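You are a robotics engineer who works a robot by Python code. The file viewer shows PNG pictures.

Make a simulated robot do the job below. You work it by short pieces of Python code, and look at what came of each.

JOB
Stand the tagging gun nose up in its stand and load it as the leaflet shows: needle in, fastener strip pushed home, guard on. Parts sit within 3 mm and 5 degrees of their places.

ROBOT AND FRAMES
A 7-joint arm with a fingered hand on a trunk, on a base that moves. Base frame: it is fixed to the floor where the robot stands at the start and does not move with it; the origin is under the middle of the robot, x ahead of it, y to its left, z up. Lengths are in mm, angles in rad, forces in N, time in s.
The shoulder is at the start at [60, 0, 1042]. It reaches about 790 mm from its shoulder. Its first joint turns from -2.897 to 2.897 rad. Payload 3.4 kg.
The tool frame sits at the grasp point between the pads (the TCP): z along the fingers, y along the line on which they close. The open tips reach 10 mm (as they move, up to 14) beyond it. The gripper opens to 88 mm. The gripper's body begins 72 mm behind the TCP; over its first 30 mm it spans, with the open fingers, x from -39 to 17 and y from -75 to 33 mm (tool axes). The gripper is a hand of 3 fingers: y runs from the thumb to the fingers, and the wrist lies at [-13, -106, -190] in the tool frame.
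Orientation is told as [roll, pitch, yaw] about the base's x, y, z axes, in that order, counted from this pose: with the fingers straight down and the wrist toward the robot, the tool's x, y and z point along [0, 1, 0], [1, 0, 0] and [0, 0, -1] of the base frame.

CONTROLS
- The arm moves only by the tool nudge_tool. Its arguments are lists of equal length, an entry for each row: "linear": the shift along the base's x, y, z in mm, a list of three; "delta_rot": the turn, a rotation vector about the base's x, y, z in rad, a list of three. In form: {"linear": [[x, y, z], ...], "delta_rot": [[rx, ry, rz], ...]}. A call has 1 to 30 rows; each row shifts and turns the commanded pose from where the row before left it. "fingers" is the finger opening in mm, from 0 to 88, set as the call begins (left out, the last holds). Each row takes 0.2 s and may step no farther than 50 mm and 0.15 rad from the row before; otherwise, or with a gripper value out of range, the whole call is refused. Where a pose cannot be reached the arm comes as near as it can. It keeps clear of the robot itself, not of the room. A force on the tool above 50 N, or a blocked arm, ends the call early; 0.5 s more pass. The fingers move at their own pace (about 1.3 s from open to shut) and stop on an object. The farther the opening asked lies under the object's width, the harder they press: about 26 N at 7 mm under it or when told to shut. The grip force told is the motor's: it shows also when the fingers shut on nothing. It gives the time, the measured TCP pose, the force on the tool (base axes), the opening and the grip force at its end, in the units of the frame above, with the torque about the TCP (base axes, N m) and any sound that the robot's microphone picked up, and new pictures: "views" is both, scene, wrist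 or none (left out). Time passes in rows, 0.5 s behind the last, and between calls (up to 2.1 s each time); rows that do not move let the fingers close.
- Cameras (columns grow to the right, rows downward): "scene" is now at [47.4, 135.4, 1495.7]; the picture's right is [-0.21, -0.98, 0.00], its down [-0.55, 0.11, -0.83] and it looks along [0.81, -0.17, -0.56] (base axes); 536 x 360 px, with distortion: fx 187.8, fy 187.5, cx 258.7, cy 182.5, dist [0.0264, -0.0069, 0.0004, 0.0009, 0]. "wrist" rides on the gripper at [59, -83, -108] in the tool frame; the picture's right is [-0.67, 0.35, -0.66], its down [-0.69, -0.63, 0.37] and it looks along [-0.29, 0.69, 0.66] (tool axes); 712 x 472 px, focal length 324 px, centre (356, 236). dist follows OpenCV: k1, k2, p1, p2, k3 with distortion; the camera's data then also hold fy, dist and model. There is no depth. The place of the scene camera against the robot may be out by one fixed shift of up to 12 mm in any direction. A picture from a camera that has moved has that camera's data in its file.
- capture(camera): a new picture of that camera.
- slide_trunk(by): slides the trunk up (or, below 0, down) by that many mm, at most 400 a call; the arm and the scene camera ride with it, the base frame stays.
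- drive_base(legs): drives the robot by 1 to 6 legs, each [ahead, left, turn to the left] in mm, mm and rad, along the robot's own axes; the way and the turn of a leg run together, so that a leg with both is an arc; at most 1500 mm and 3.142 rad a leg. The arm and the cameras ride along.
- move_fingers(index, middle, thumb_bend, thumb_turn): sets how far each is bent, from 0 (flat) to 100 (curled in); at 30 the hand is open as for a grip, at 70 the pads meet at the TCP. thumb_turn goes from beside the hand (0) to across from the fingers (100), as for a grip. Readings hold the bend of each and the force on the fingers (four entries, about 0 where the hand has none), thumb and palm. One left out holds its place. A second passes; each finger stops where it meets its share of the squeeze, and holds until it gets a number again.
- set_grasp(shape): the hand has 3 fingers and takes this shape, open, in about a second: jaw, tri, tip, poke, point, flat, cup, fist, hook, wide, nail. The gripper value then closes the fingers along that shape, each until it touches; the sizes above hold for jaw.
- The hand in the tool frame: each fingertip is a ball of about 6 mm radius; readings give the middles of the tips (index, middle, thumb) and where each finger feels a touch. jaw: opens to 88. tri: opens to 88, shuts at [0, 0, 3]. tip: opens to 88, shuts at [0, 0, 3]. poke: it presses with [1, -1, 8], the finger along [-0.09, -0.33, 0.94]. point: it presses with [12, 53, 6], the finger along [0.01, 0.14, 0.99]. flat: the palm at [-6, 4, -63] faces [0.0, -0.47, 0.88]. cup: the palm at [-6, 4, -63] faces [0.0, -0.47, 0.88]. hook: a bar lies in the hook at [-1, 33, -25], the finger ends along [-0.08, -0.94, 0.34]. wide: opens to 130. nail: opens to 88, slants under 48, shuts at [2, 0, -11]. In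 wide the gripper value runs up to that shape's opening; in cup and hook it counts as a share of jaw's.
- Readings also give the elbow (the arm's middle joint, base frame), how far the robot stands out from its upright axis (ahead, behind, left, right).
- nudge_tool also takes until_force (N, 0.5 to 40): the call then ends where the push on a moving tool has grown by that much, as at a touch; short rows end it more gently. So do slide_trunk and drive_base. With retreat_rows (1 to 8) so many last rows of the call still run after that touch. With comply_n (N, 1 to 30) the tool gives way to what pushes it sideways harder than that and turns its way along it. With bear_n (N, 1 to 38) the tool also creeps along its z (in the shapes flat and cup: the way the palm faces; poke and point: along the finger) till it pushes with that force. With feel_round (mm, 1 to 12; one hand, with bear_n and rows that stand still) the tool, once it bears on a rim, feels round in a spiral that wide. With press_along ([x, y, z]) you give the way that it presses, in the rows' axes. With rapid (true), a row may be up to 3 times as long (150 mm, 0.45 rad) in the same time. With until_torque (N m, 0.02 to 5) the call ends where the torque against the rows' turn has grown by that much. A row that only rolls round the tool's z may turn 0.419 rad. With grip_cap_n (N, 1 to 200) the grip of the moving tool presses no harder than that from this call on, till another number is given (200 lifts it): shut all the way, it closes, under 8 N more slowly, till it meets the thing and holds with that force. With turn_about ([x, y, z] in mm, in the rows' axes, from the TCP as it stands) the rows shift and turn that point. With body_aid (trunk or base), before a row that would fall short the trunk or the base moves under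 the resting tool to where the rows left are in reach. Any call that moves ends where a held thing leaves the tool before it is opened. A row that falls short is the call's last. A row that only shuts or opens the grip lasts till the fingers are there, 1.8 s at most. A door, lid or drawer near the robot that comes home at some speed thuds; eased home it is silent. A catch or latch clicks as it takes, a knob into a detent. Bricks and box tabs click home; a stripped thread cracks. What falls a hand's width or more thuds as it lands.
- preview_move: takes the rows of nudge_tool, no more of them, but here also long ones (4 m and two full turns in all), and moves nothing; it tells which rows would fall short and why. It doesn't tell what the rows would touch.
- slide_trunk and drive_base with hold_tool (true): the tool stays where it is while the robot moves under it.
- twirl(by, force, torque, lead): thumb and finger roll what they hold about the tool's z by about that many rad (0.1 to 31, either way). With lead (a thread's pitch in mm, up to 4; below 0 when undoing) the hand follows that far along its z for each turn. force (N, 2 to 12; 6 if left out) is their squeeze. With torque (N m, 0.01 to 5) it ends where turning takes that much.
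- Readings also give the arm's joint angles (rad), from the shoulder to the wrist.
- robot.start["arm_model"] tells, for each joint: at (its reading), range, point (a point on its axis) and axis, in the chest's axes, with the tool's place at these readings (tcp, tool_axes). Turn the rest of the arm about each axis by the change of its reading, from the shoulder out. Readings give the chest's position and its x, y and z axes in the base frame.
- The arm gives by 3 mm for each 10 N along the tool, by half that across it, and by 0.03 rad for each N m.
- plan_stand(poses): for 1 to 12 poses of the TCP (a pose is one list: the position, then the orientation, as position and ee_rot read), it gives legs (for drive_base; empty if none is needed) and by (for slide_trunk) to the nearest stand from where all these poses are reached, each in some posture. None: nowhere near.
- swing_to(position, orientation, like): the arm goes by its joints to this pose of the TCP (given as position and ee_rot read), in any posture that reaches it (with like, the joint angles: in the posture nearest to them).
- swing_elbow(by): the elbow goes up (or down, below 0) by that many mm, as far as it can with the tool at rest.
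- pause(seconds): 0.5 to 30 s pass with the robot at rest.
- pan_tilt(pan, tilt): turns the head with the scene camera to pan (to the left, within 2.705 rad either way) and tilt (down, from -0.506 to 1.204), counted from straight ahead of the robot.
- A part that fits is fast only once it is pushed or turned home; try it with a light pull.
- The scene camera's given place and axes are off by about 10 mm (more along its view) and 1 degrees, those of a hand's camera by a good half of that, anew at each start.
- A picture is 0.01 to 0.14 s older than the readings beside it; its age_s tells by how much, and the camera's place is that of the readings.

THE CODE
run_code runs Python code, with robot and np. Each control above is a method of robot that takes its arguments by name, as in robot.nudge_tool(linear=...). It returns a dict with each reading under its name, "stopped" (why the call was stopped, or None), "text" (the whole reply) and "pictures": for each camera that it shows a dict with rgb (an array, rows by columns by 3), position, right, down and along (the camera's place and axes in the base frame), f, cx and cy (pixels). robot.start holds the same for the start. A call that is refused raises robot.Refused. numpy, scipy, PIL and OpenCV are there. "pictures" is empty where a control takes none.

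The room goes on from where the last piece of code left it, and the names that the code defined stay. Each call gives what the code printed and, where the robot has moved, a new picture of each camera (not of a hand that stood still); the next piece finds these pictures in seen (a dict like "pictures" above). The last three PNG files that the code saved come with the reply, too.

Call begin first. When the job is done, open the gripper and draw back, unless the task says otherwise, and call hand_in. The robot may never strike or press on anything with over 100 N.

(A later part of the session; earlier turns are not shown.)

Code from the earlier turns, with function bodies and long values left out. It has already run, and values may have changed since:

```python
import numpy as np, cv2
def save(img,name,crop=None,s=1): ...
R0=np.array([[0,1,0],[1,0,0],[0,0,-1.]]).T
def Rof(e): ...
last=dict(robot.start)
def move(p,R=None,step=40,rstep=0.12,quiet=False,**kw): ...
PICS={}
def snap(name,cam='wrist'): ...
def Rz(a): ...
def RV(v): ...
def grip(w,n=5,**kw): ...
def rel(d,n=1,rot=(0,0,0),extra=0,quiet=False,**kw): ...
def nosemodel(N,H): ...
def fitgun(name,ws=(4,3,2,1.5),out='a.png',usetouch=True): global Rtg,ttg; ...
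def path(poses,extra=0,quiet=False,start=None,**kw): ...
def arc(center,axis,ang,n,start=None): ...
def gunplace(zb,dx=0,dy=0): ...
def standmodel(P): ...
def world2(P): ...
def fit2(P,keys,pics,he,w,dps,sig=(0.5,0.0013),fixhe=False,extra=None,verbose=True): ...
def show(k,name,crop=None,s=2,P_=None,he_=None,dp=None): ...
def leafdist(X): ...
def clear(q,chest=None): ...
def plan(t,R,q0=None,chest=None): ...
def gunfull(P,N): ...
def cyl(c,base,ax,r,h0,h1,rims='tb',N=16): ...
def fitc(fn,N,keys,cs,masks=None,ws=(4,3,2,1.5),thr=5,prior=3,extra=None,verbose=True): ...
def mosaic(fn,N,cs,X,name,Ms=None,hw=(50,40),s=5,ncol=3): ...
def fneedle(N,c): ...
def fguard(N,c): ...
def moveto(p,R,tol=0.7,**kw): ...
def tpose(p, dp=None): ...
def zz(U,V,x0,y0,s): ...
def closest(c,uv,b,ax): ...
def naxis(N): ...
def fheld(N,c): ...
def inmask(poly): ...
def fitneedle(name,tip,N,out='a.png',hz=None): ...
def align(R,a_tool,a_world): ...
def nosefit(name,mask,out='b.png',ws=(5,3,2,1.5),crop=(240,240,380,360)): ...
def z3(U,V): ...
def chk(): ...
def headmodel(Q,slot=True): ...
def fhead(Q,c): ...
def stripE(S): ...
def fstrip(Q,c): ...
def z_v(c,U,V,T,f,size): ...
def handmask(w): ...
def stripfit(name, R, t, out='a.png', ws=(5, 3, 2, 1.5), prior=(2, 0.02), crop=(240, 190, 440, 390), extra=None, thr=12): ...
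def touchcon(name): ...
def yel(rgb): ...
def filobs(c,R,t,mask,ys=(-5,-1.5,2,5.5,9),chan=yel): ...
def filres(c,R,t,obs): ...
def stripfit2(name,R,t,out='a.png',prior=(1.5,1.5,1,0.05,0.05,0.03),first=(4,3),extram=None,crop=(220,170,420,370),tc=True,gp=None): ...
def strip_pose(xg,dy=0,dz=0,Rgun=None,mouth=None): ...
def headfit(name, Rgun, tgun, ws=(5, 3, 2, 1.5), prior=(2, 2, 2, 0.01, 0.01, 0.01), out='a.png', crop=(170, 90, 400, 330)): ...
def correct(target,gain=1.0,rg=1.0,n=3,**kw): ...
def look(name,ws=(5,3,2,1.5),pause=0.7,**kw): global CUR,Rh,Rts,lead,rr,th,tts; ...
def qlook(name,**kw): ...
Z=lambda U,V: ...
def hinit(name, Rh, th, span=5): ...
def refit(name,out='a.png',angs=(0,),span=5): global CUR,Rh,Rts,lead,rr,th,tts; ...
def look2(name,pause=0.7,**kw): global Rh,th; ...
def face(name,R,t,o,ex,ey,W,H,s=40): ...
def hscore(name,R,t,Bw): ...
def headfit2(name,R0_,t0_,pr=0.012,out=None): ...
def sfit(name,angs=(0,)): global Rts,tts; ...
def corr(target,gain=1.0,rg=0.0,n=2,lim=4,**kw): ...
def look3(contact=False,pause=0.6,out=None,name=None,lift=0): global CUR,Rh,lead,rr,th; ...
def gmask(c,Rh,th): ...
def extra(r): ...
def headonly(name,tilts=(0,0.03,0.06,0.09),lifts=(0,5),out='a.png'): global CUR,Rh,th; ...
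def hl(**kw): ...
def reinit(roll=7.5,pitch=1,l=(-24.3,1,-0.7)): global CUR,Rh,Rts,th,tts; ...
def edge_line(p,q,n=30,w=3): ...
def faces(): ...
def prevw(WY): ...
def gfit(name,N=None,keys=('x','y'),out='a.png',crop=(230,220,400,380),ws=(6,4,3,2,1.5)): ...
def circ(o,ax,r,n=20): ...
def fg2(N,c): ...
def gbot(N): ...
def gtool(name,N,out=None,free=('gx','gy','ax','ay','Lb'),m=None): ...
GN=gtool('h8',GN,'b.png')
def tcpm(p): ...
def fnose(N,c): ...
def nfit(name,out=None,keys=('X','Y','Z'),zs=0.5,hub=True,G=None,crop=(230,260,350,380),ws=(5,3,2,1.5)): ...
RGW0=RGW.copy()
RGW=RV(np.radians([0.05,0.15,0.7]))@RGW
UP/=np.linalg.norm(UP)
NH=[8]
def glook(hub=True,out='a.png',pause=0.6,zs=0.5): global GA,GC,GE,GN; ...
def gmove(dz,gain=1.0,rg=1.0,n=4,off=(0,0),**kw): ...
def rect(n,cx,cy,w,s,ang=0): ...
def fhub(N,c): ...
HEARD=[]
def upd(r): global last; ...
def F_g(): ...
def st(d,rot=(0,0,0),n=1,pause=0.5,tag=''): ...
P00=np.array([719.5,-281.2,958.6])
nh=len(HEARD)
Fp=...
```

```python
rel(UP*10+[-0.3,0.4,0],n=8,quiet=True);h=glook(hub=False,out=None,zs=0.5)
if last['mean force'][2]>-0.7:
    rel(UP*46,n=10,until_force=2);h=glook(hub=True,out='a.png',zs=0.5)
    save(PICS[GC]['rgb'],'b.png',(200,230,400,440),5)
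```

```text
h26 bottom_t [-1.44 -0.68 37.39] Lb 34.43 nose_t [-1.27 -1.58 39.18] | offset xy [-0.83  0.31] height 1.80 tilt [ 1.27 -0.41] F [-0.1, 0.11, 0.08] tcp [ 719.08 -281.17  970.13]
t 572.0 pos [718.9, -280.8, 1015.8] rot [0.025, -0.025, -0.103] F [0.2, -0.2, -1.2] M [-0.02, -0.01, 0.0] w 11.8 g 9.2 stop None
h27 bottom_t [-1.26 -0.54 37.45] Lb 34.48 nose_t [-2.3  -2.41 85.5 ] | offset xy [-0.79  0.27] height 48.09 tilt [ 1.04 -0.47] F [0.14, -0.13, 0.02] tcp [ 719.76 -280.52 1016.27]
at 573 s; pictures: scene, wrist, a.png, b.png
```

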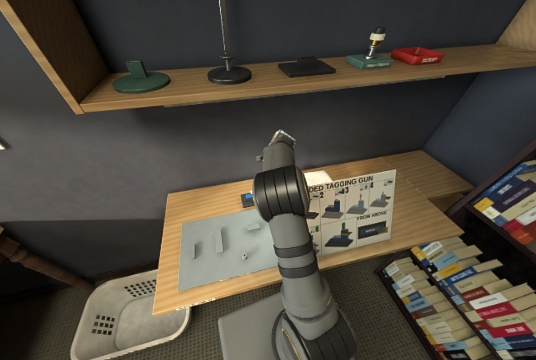

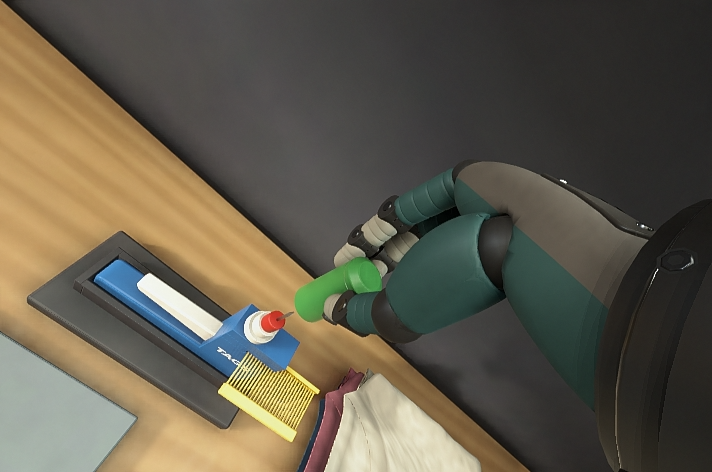

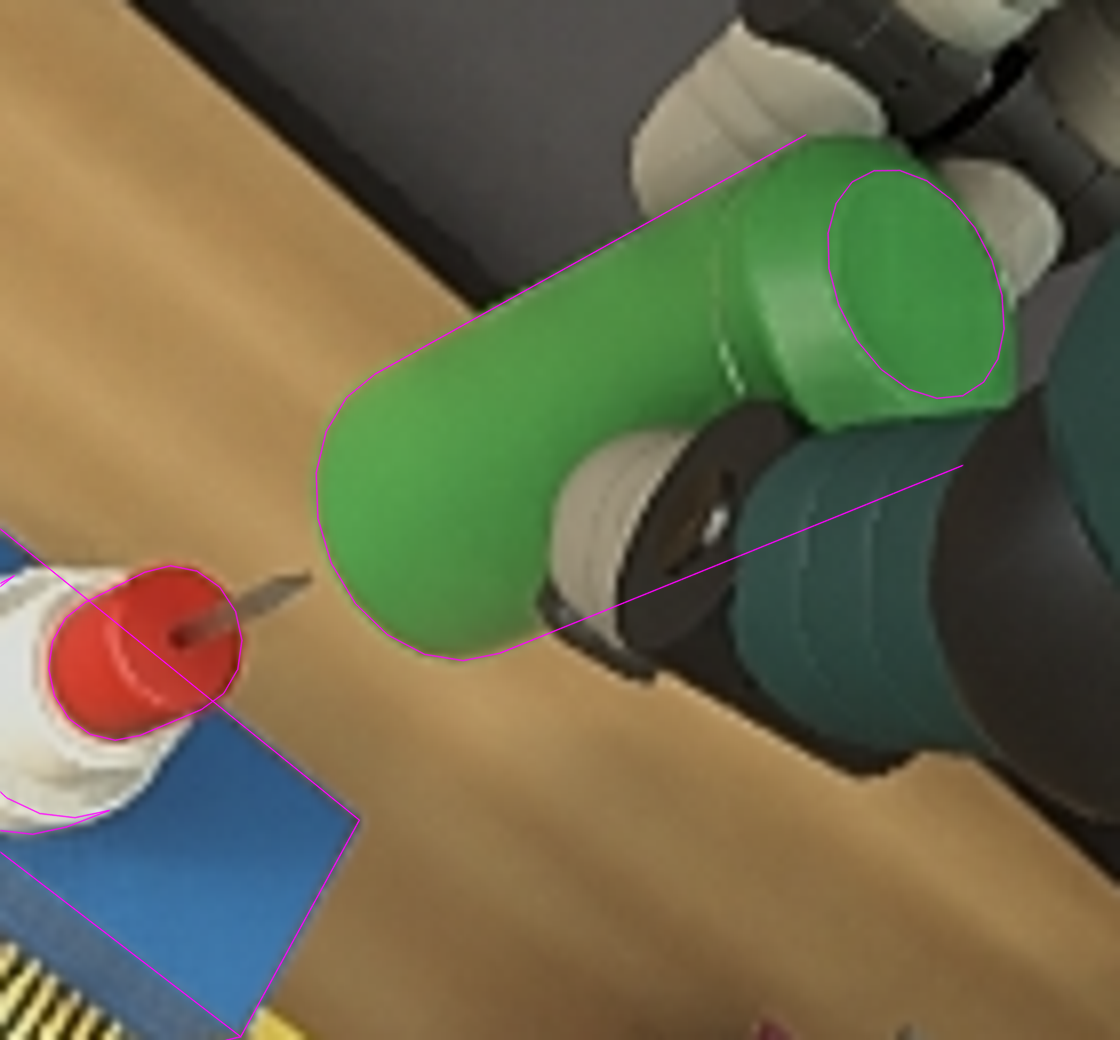

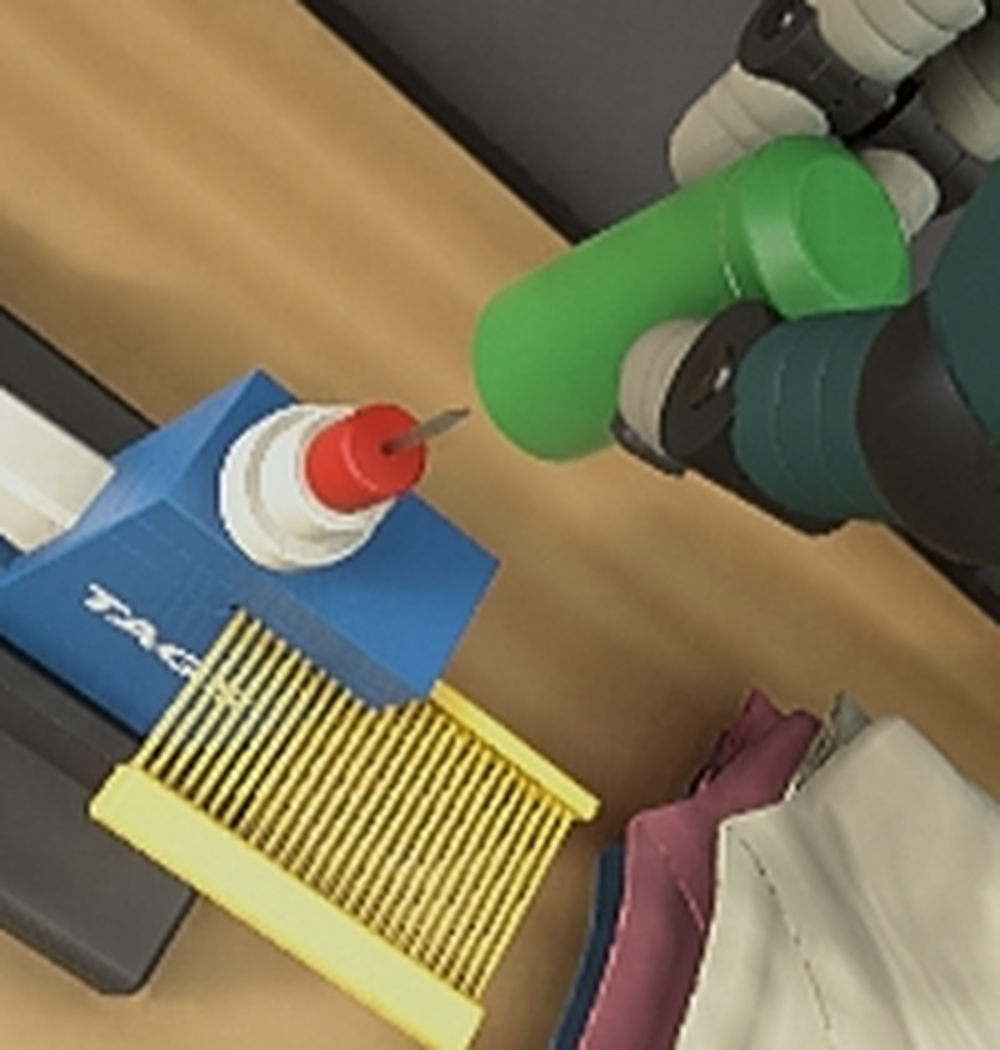

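```python
b,up=gbot(GN)
WY=[([680,-200,1022.],0.0),([570,-20,990.],0.5),([490.8,79.3,905.],0.8)]
for w,y in WY:
    r=move(np.array(w,float),Rz(y)@R0,step=25,rstep=0.06,quiet=True)
    if r['stopped']: break
upd(robot.pause(seconds=0.5));snap('k3');GN=gtool('k3',GN);b,up=gbot(GN)
Rp=align(Rz(0.8)@R0,up,np.array([0,0,1.]))
move(np.array([490.8,79.3,851.]),Rp,step=10,rstep=0.02)
rel([0,0,-10],n=14,until_force=1.2);upd(robot.pause(seconds=0.6));print(last['mean force'],last['position'])
snap('k4');GN=gtool('k4',GN,'a.png');print(PICS['k4']['tR']@gbot(GN)[1])
```

```text
k3 n 70 grip -0.68 0.66 Lb 34.51 tilt deg -0.32 -1.69 bottom [-0.87 -0.36 37.49]
t 580.8 pos [490.6, 80.5, 850.7] rot [-0.001, -0.027, 0.802] F [0.1, 0.2, 0.5] M [0.0, 0.02, -0.04] w 11.8 g 9.7 stop None
t 583.4 pos [490.4, 79.8, 843.3] rot [-0.001, -0.027, 0.802] F [-0.4, -0.2, -0.2] M [-0.03, 0.04, -0.01] w 12.9 g 9.6 stop stopped in row 11: the force on the tool changed by as much as was asked; the commanded pose now lies on the row's line, as far along as the tool got
[0.12, 0.07, 0.17] [490.5, 79.7, 843.6]
k4 n 72 grip -0.71 0.52 Lb 34.55 tilt deg -0.60 -0.96 bottom [-1.07 -0.06 37.54]
[-0.02  0.    1.  ]
at 584 s; pictures: scene, wrist, a.png
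```

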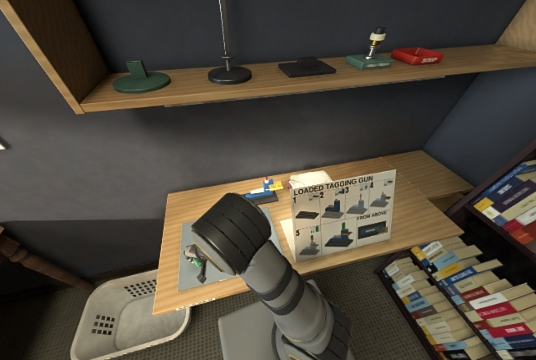

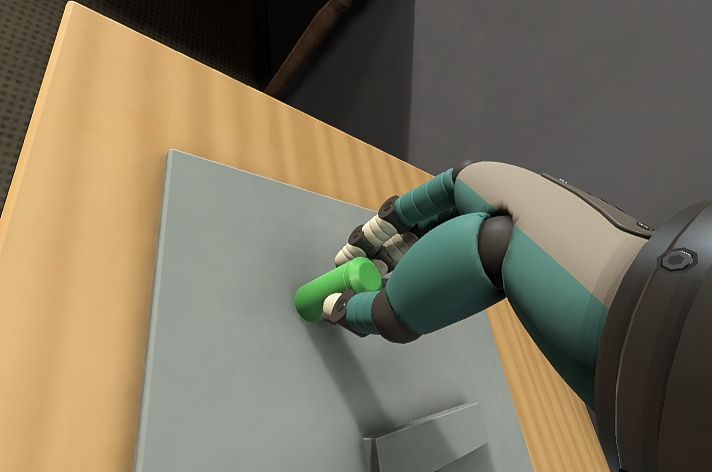

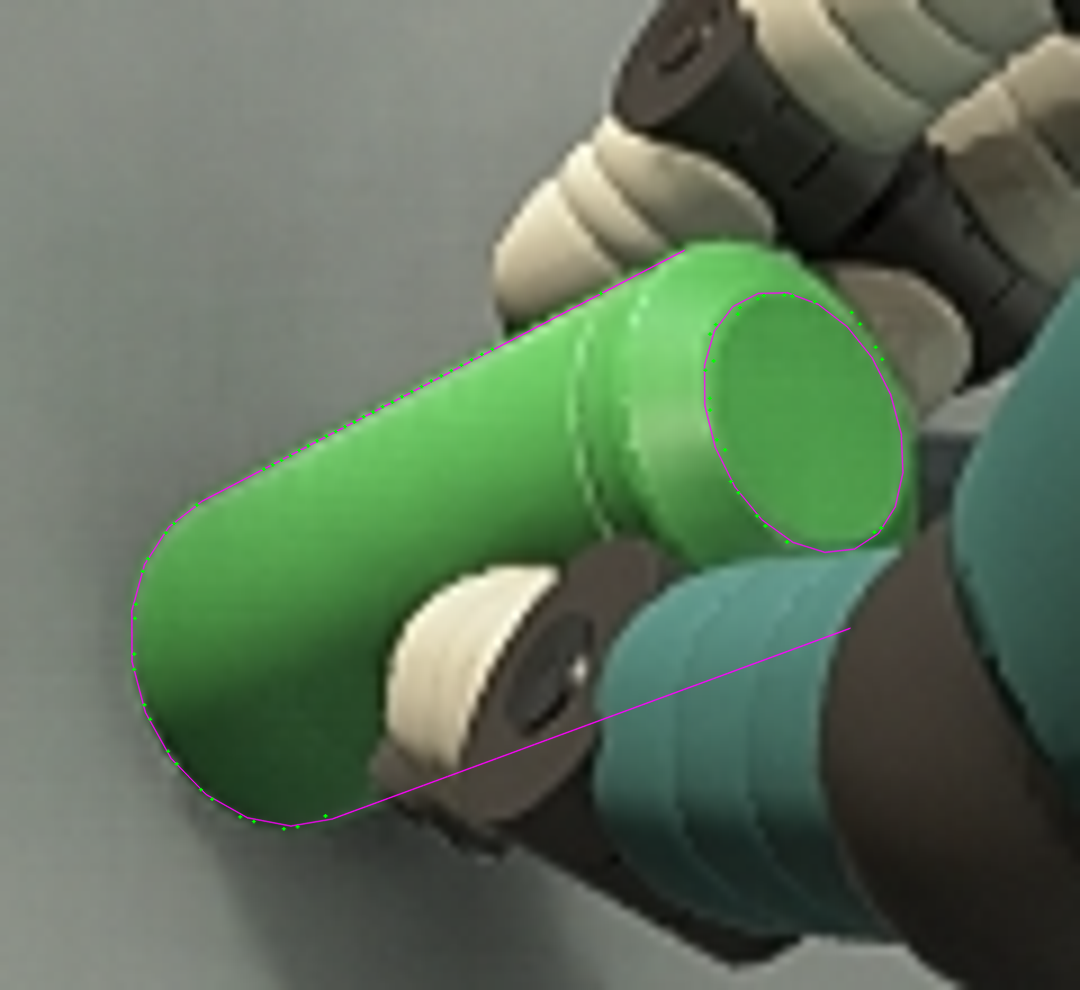

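```python
rel([0,0,-0.4],n=1,quiet=True)
grip(6,4,grip_cap_n=2.5);grip(42,6)
upd(robot.pause(seconds=0.6));snap('k5');GD2,gt_,a=gfit('k5',out='a.png',crop=(260,200,430,360))
rel([0,0,62],n=6,until_force=3)
```

```text
n 68 mad 0.09 {'x': (489.379, 0.144), 'y': (80.571, 0.084)}
guard in tool [0.16 0.17 3.01] tool [489.31  80.27 844.51] [490.5  79.7 843.6]
t 591.8 pos [491.4, 80.5, 904.2] rot [-0.001, -0.027, 0.802] F [0.3, -0.6, 0.8] M [0.03, -0.04, 0.01] w 40.8 g 0.0 stop None
at 592 s; pictures: scene, wrist, a.png
```

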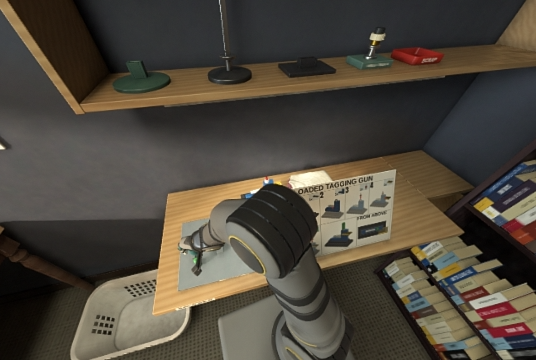

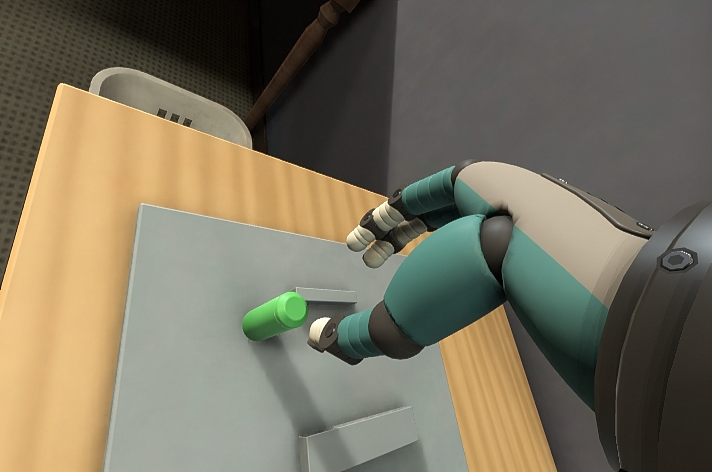

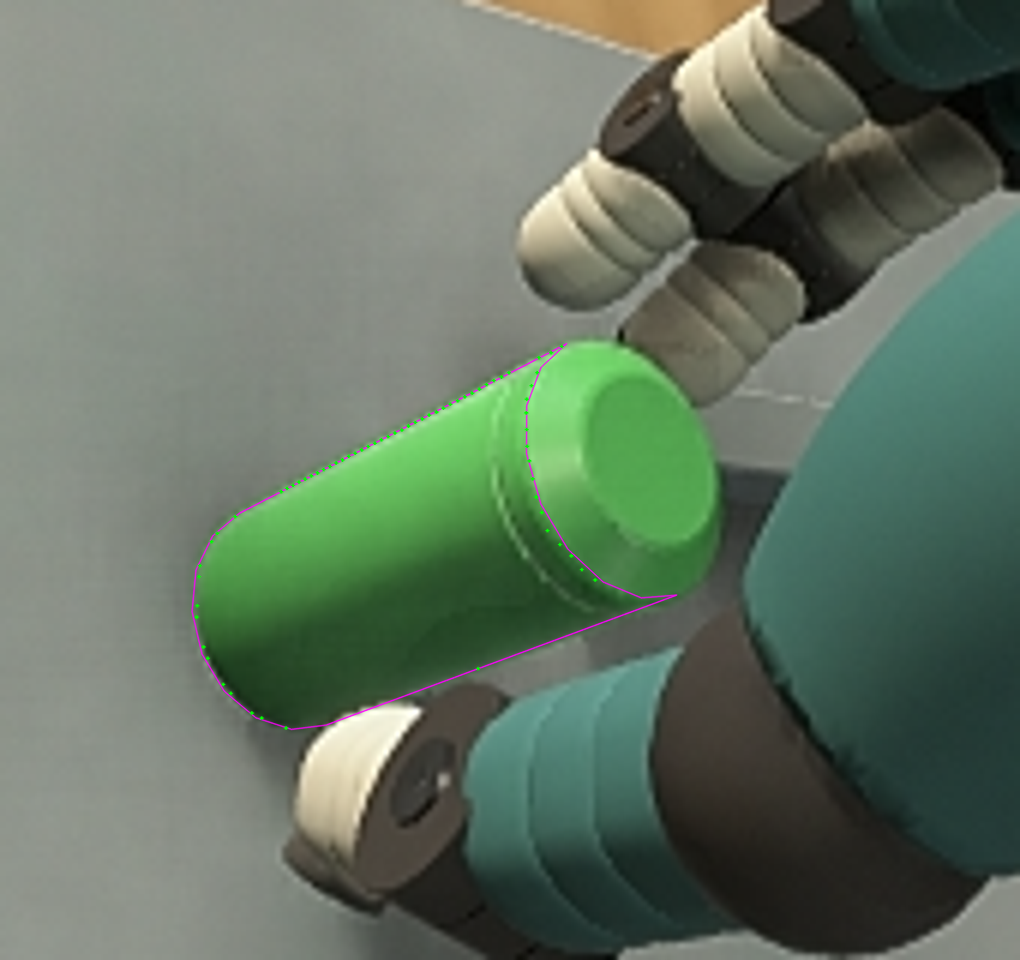

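```python
NOSE=np.array([718.9,-280.9,930.6])
WY=[([570,-20,990.],0.5),([680,-200,1010.],0.0),([718.9,-280.9,985.],-0.1)]
for w,y in WY:
    r=move(np.array(w,float),Rz(y)@R0,step=25,rstep=0.06,quiet=True,fingers=34)
    if r['stopped']: break
chk()
def nlook(out='a.png'):
    NH[0]+=1;name='h%d'%NH[0];upd(robot.pause(seconds=0.6));p=snap(name)
    N,t=nfit(name,out,hub=True,zs=0.3,crop=(270,230,390,350));R1=p['tR'];hub=R1@t+UP*8
    print('    hub grip point rel. to ball centre (world)',hub-R1@[0,0.3,3],'tcp',tcpm(p));return hub-R1@[0,0.3,3]
e=nlook(None)
rel(e+[0,0,14],n=8,until_force=2);e=nlook()
```

```text
q [-0.072, 0.681, -0.478, 1.45, -2.354, -0.522, 2.44] elbow [346.7, -161.4, 1292.3] clear (np.float64(141.0), np.float64(140.0), np.float64(145.0))
h28 n 164 nose top in tool [-1.03 -0.07 54.39] world [ 719.15 -281.05  930.82]
    hub grip point rel. to ball centre (world) [ -0.45  -1.03 -43.39] tcp [ 719.28 -279.97  985.21]
t 600.3 pos [718.0, -281.7, 955.9] rot [-0.001, -0.001, -0.102] F [-0.1, -1.3, -0.6] M [-0.02, 0.0, 0.02] w 33.5 g 0.1 stop None
h29 n 149 nose top in tool [ 0.68  0.75 24.14] world [ 718.22 -281.1   930.76]
    hub grip point rel. to ball centre (world) [  0.51   0.61 -13.14] tcp [ 717.39 -281.68  954.9 ]
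at 601 s; pictures: scene, wrist, a.png
```

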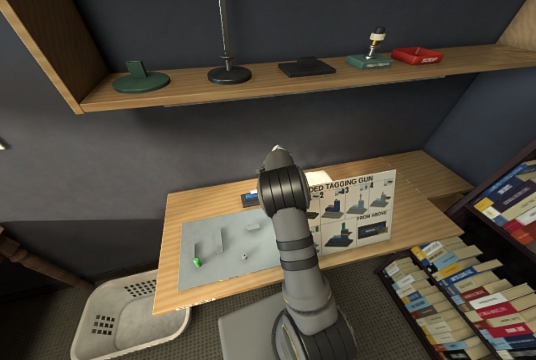

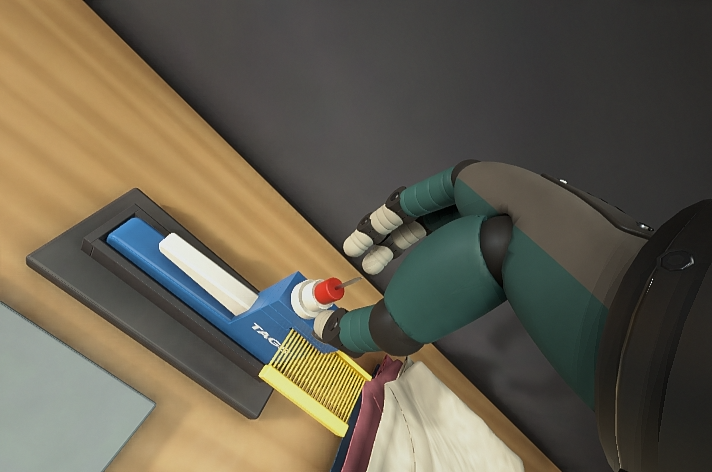

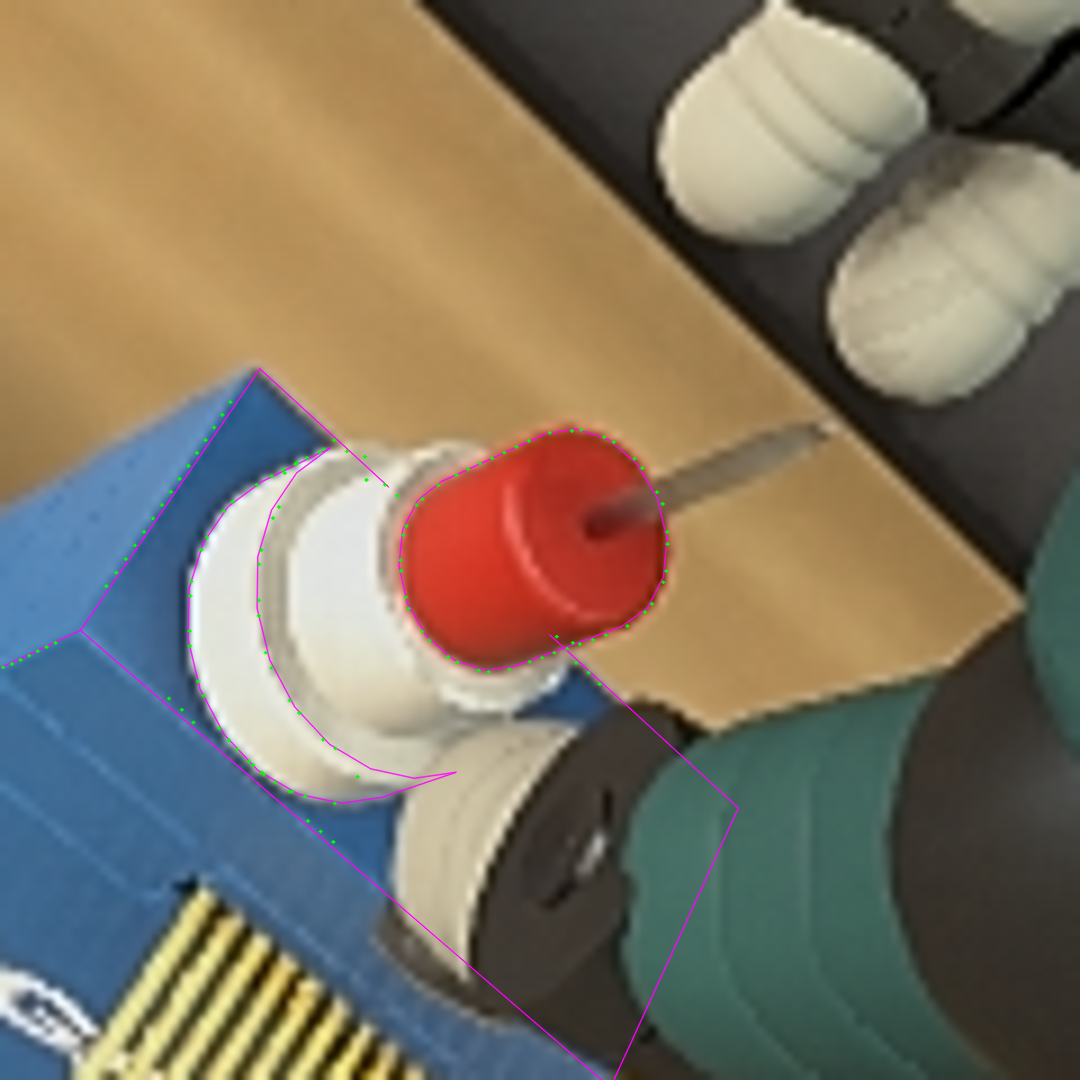

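```python
rel(e*[0.7,0.7,1]+[0,0,-0.3],n=7,until_force=2,fingers=26);e=nlook('b.png')
if np.abs(e).max()>0.9:
    rel(e*0.8,n=2);e=nlook('b.png')
grip(0,10,grip_cap_n=7);upd(robot.pause(seconds=0.5));print(last['mean force'],last['finger forces'],last['touch'],last['fingertips'],last['gripper_width'])
snap('k6');save(PICS['k6']['rgb'],'a.png',(270,230,390,350),9)
```

```text
t 602.7 pos [718.7, -282.4, 942.4] rot [-0.001, -0.001, -0.102] F [-0.7, 0.3, 0.1] M [0.0, 0.0, 0.01] w 27.1 g 0.0 stop None
h30 n 113 nose top in tool [-0.28  0.56 11.53] world [ 718.37 -281.95  930.77]
    hub grip point rel. to ball centre (world) [ 0.22 -0.3  -0.53] tcp [ 717.83 -281.6   942.3 ]
[0.5, -0.19, -0.42] [4.6, 4.0, 0.0, 0.0, 6.2, 0.0] [[4.4, 3.1, 3.1], [-4.8, 3.9, 4.6], [-0.1, -6.1, 2.3]] [[6.6, 4.8, 3.5], [-7.2, 7.1, 2.4], [0.1, -10.4, 2.3]] 3.3
at 607 s; pictures: scene, wrist, b.png, a.png
```

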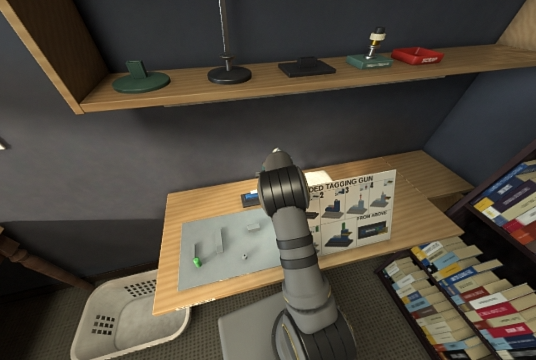

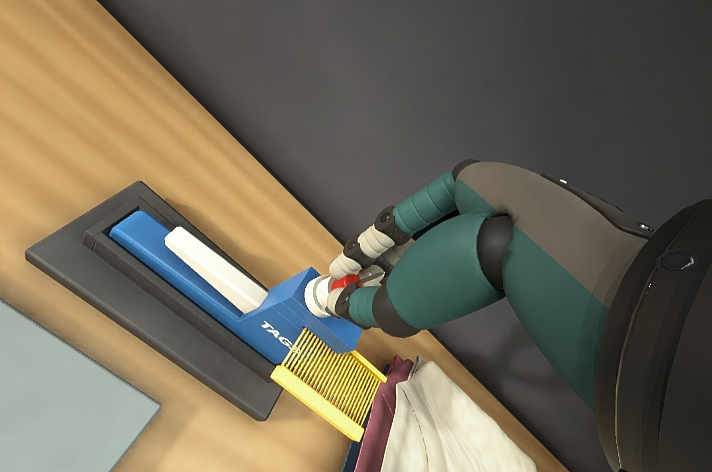

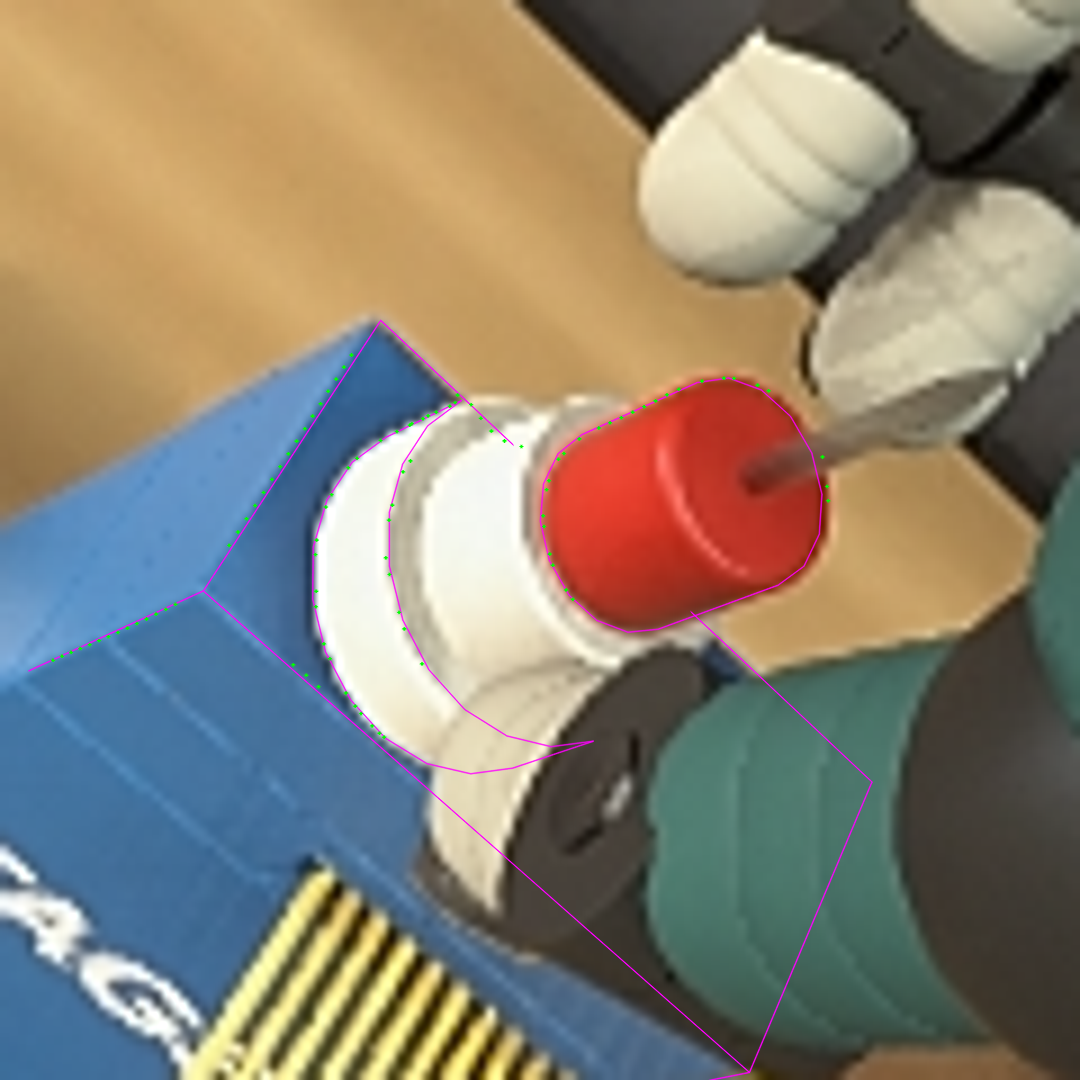

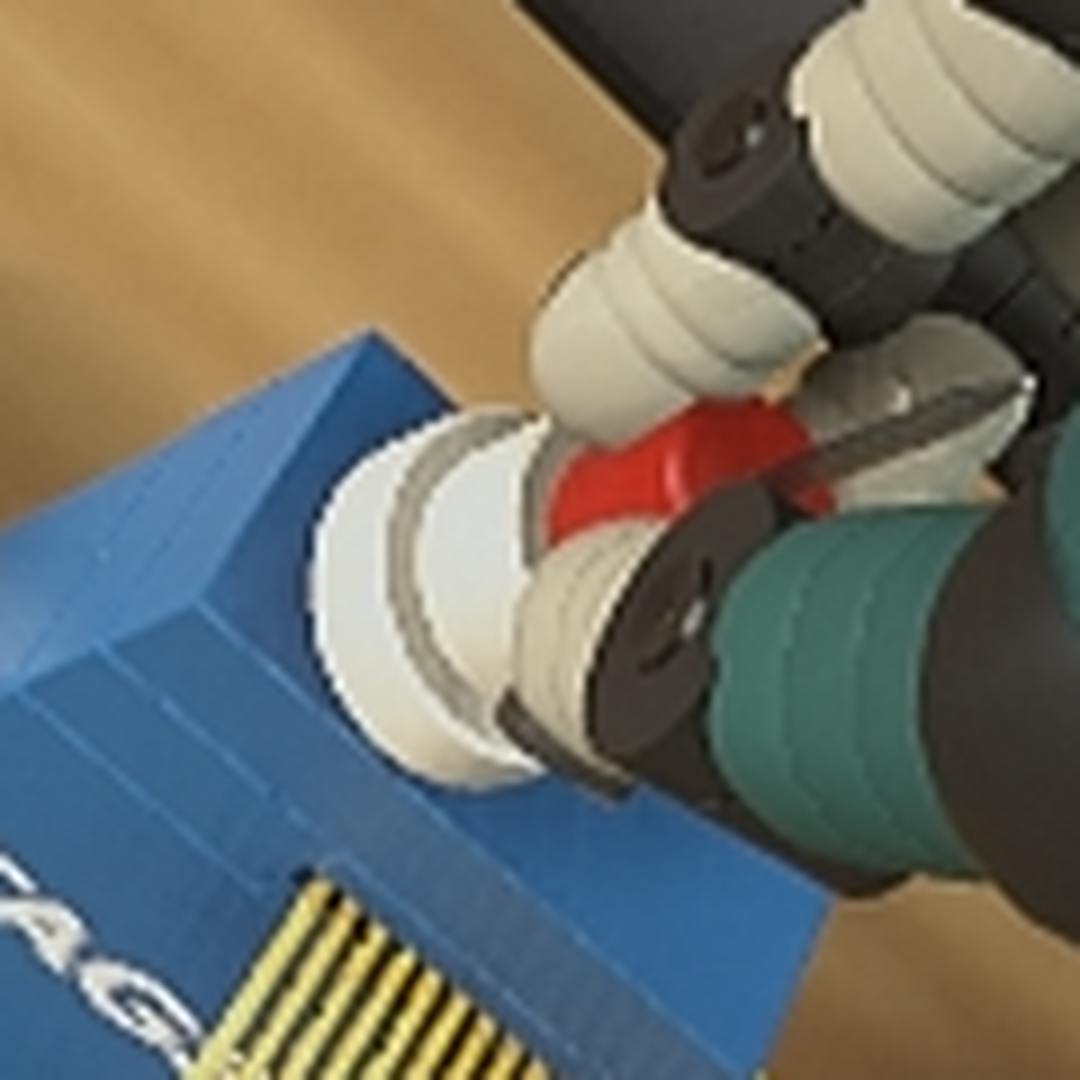

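```python
grip(0,3,grip_cap_n=15);P00=np.array(last['position'])
nh=len(HEARD)
for i in range(12):
    st([0,0,-1.0])
    F=F_g();z=((np.array(last['position'])-P00)@RGW)[2]
    if len(HEARD)>nh or F[2]>14.5 or z<-3.5 or abs(F[1])>3: break
print(last['touch'],last['fingertips'],last['position'])
snap('k7');save(PICS['k7']['rgb'],'a.png',(270,230,390,350),9)
```

```text
*** HEARD snap at 607.9
 pos [ 0.09  0.11 -0.3 ] F [0.65 0.42 2.58] [12.9, 14.7, 0.0, 0.0, 13.9, 0.0]
[[4.3, 2.1, 4.0], [-3.7, 5.4, 6.5], [0.4, -4.1, 1.7]] [[7.6, 4.6, 4.1], [-7.2, 7.0, 2.7], [1.0, -9.5, 2.4]] [718.9, -282.3, 942.0]
at 608 s; pictures: scene, wrist, a.png
```

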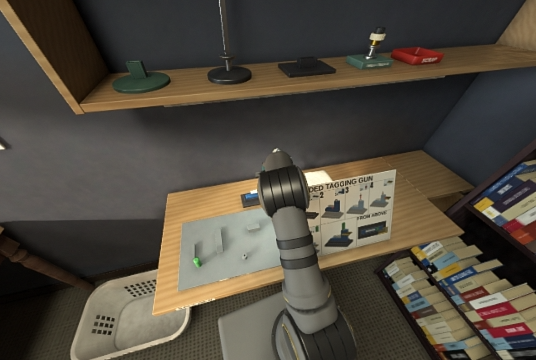

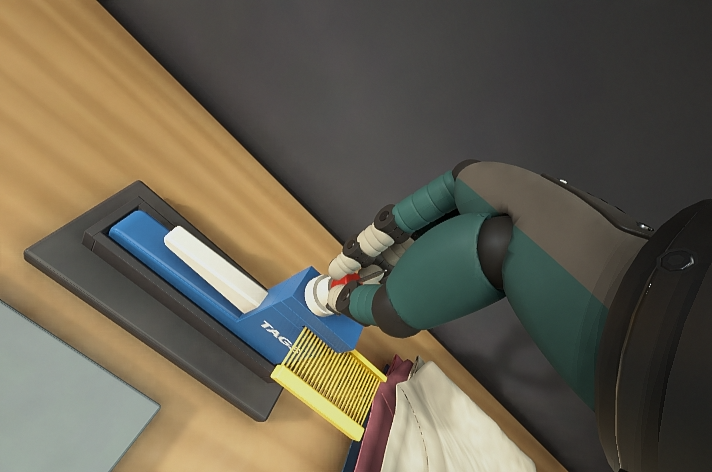

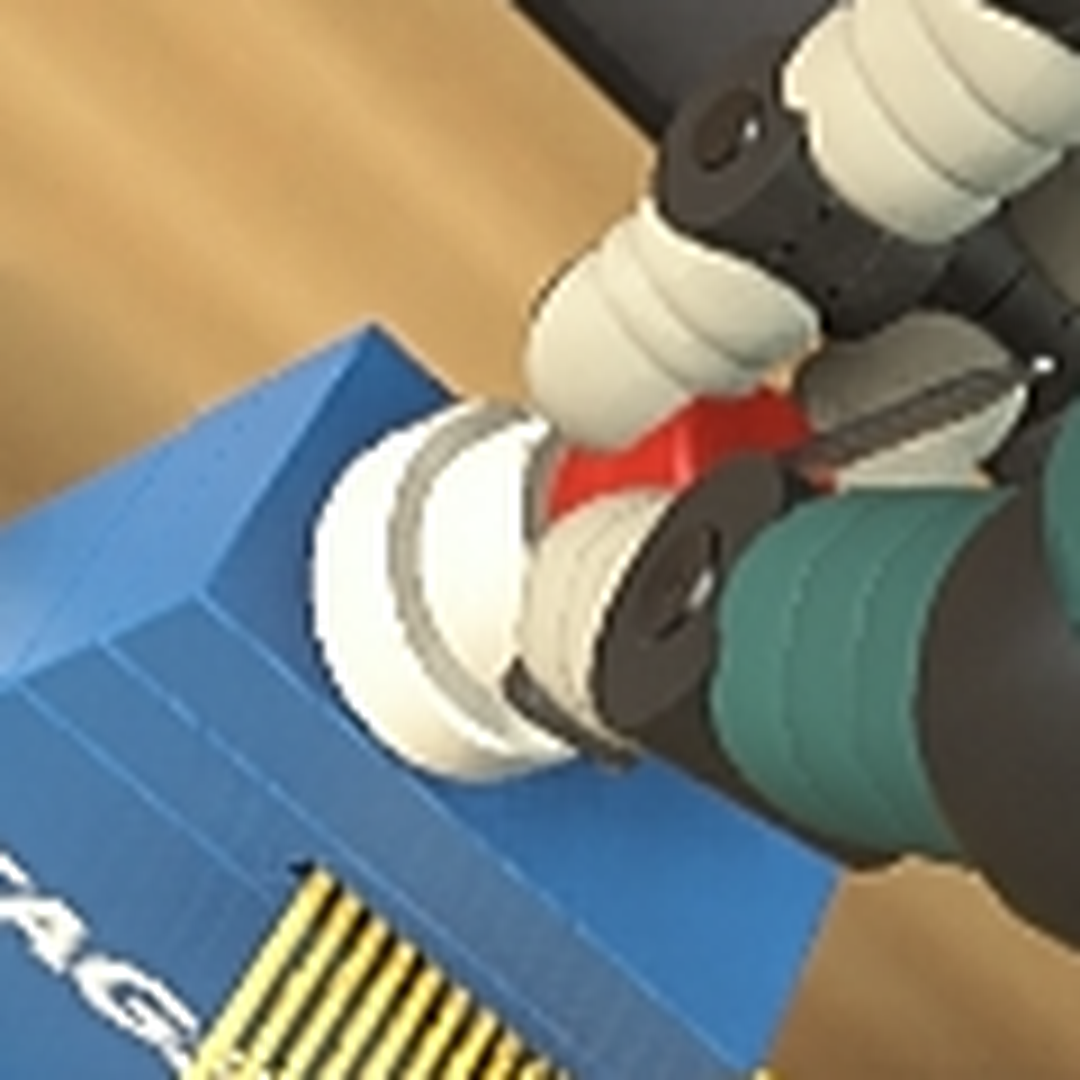

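```python
st([0,0,-1.0]);st([0,0,-1.0])
for i in range(8):
    st([0,0,1.0])
    if F_g()[2]<-0.7: break
upd(robot.pause(seconds=1.5));print(F_g(),last['position'])
snap('k8');save(PICS['k8']['rgb'],'a.png',(270,230,390,350),9)
st([0,0,-1.0])
for i in range(4):
    if F_g()[2]>0.5: break
    st([0,0,-0.7])
print(HEARD)
```

```text
pos [ 0.09  0.11 -0.3 ] F [0.4  0.48 2.74] [12.9, 14.9, 0.0, 0.0, 14.1, 0.0]
 pos [-0.04  0.4  -0.2 ] F [0.89 0.56 4.98] [12.7, 15.2, 0.0, 0.0, 14.5, 0.0]
 pos [-0.5   0.94 -2.21] F [0.72 0.46 3.32] [14.4, 18.8, 0.1, 0.1, 14.7, 0.0]
 pos [-0.11  0.99 -1.21] F [0.45 0.61 1.66] [7.5, 8.7, 0.1, 0.0, 10.4, 0.0]
 pos [-2.14  1.18  0.59] F [ 0.22 -0.08 -0.13] [5.8, 6.7, 0.0, 0.0, 8.6, 0.0]
 pos [-1.1   0.9   2.19] F [ 0.17  0.4  -0.86] [5.9, 6.7, 0.0, 0.0, 8.7, 0.0]
[ 0.13  0.07 -1.02] [719.8, -281.3, 944.5]
 pos [-1.27  1.57 -0.01] F [ 0.53 -0.16 -0.43] [7.4, 8.5, 0.1, 0.1, 8.4, 0.0]
 pos [-1.59  0.73 -0.6 ] F [-0.16  0.45 -0.65] [7.5, 8.3, 0.0, 0.1, 8.5, 0.0]
 pos [-1.9  0.8 -1. ] F [ 0.01 -0.23  0.45] [12.7, 14.5, 0.0, 0.0, 9.9, 0.1]
 pos [-1.9  0.8 -0.9] F [0.42 0.57 0.92] [13.0, 14.7, 0.1, 0.0, 9.6, 0.0]
[(561.0, 'pop'), (607.9, 'snap')]
at 621 s; pictures: scene, wrist, a.png
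```

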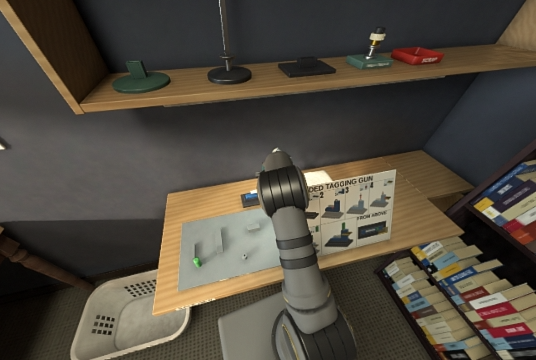

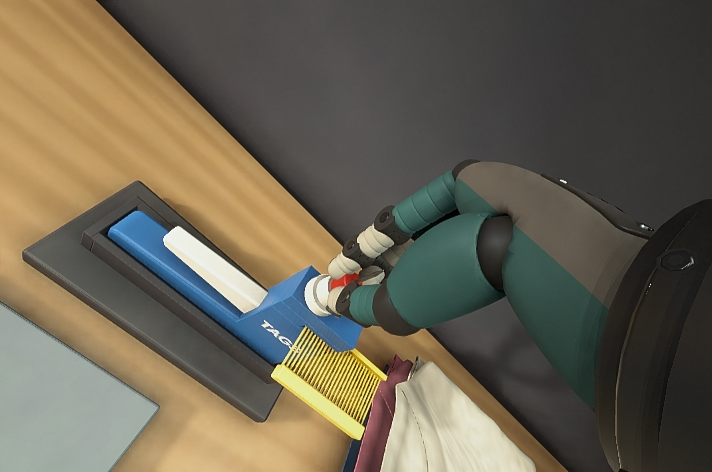

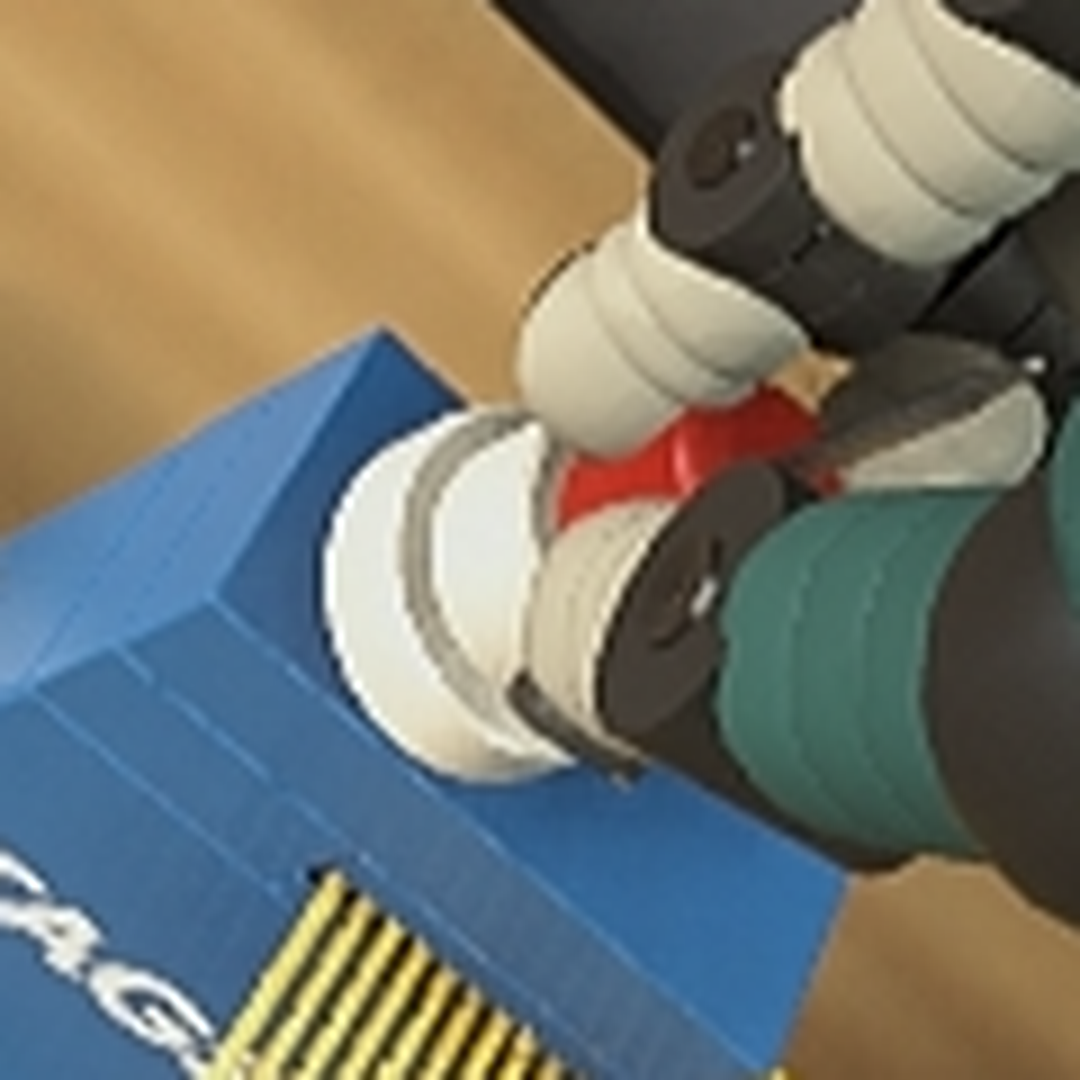

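```python
grip(0,3,grip_cap_n=3);grip(34,6);print(last['finger forces'])
e=nlook('b.png')
rel([0,0,45],n=7,until_force=3)
move(np.array([691.5,-333.5,987.]),Rof([-0.01,-0.02,-0.103]),step=15,rstep=0.02,fingers=56,grip_cap_n=7)
move(np.array([691.5,-333.5,925.]),Rof([-0.01,-0.04,-0.103]),step=10,rstep=0.02,until_force=3);chk()
RGW=RGW0@RV(np.radians([0.1,0.15,0.9]))
reinit()
print(HEARD)
```

```text
[0.1, 0.0, 0.1, 0.1, 0.0, 0.0]
h31 n 120 nose top in tool [-0.64 -0.46  9.  ] world [ 719.34 -281.12  930.77]
    hub grip point rel. to ball centre (world) [-0.83 -0.55  2.  ] tcp [ 719.84 -280.53  939.77]
t 627.1 pos [721.2, -280.9, 984.4] rot [0.0, -0.002, -0.103] F [0.4, -0.9, 0.4] M [-0.02, -0.01, -0.02] w 34.3 g 0.1 stop None
t 628.6 pos [689.4, -334.1, 988.1] rot [-0.013, -0.019, -0.104] F [0.0, -0.1, 1.6] M [-0.04, 0.02, -0.02] w 54.1 g 0.0 stop None
t 631.6 pos [690.7, -333.8, 924.6] rot [-0.008, -0.036, -0.101] F [-0.9, -0.3, 0.8] M [0.0, -0.02, -0.02] w 54.1 g 0.1 stop None
q [0.208, 0.707, -0.25, 1.576, -2.101, -0.356, 1.995] elbow [347.5, -206.4, 1281.5] clear (np.float64(75.0), np.float64(77.0), np.float64(96.0))
z100 sc 144 100 lead_t [47.72 18.26 25.83] rot [-6.03  1.6  -0.31] | gun rot [ 0.01 -0.01  0.05] | L-M [-24.52   0.78  -0.91] rr [7.46 1.06 0.4 ] F [-0.14, -0.25, 0.05]
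[(561.0, 'pop'), (607.9, 'snap')]
at 632 s; pictures: scene, wrist, b.png, a.png
```

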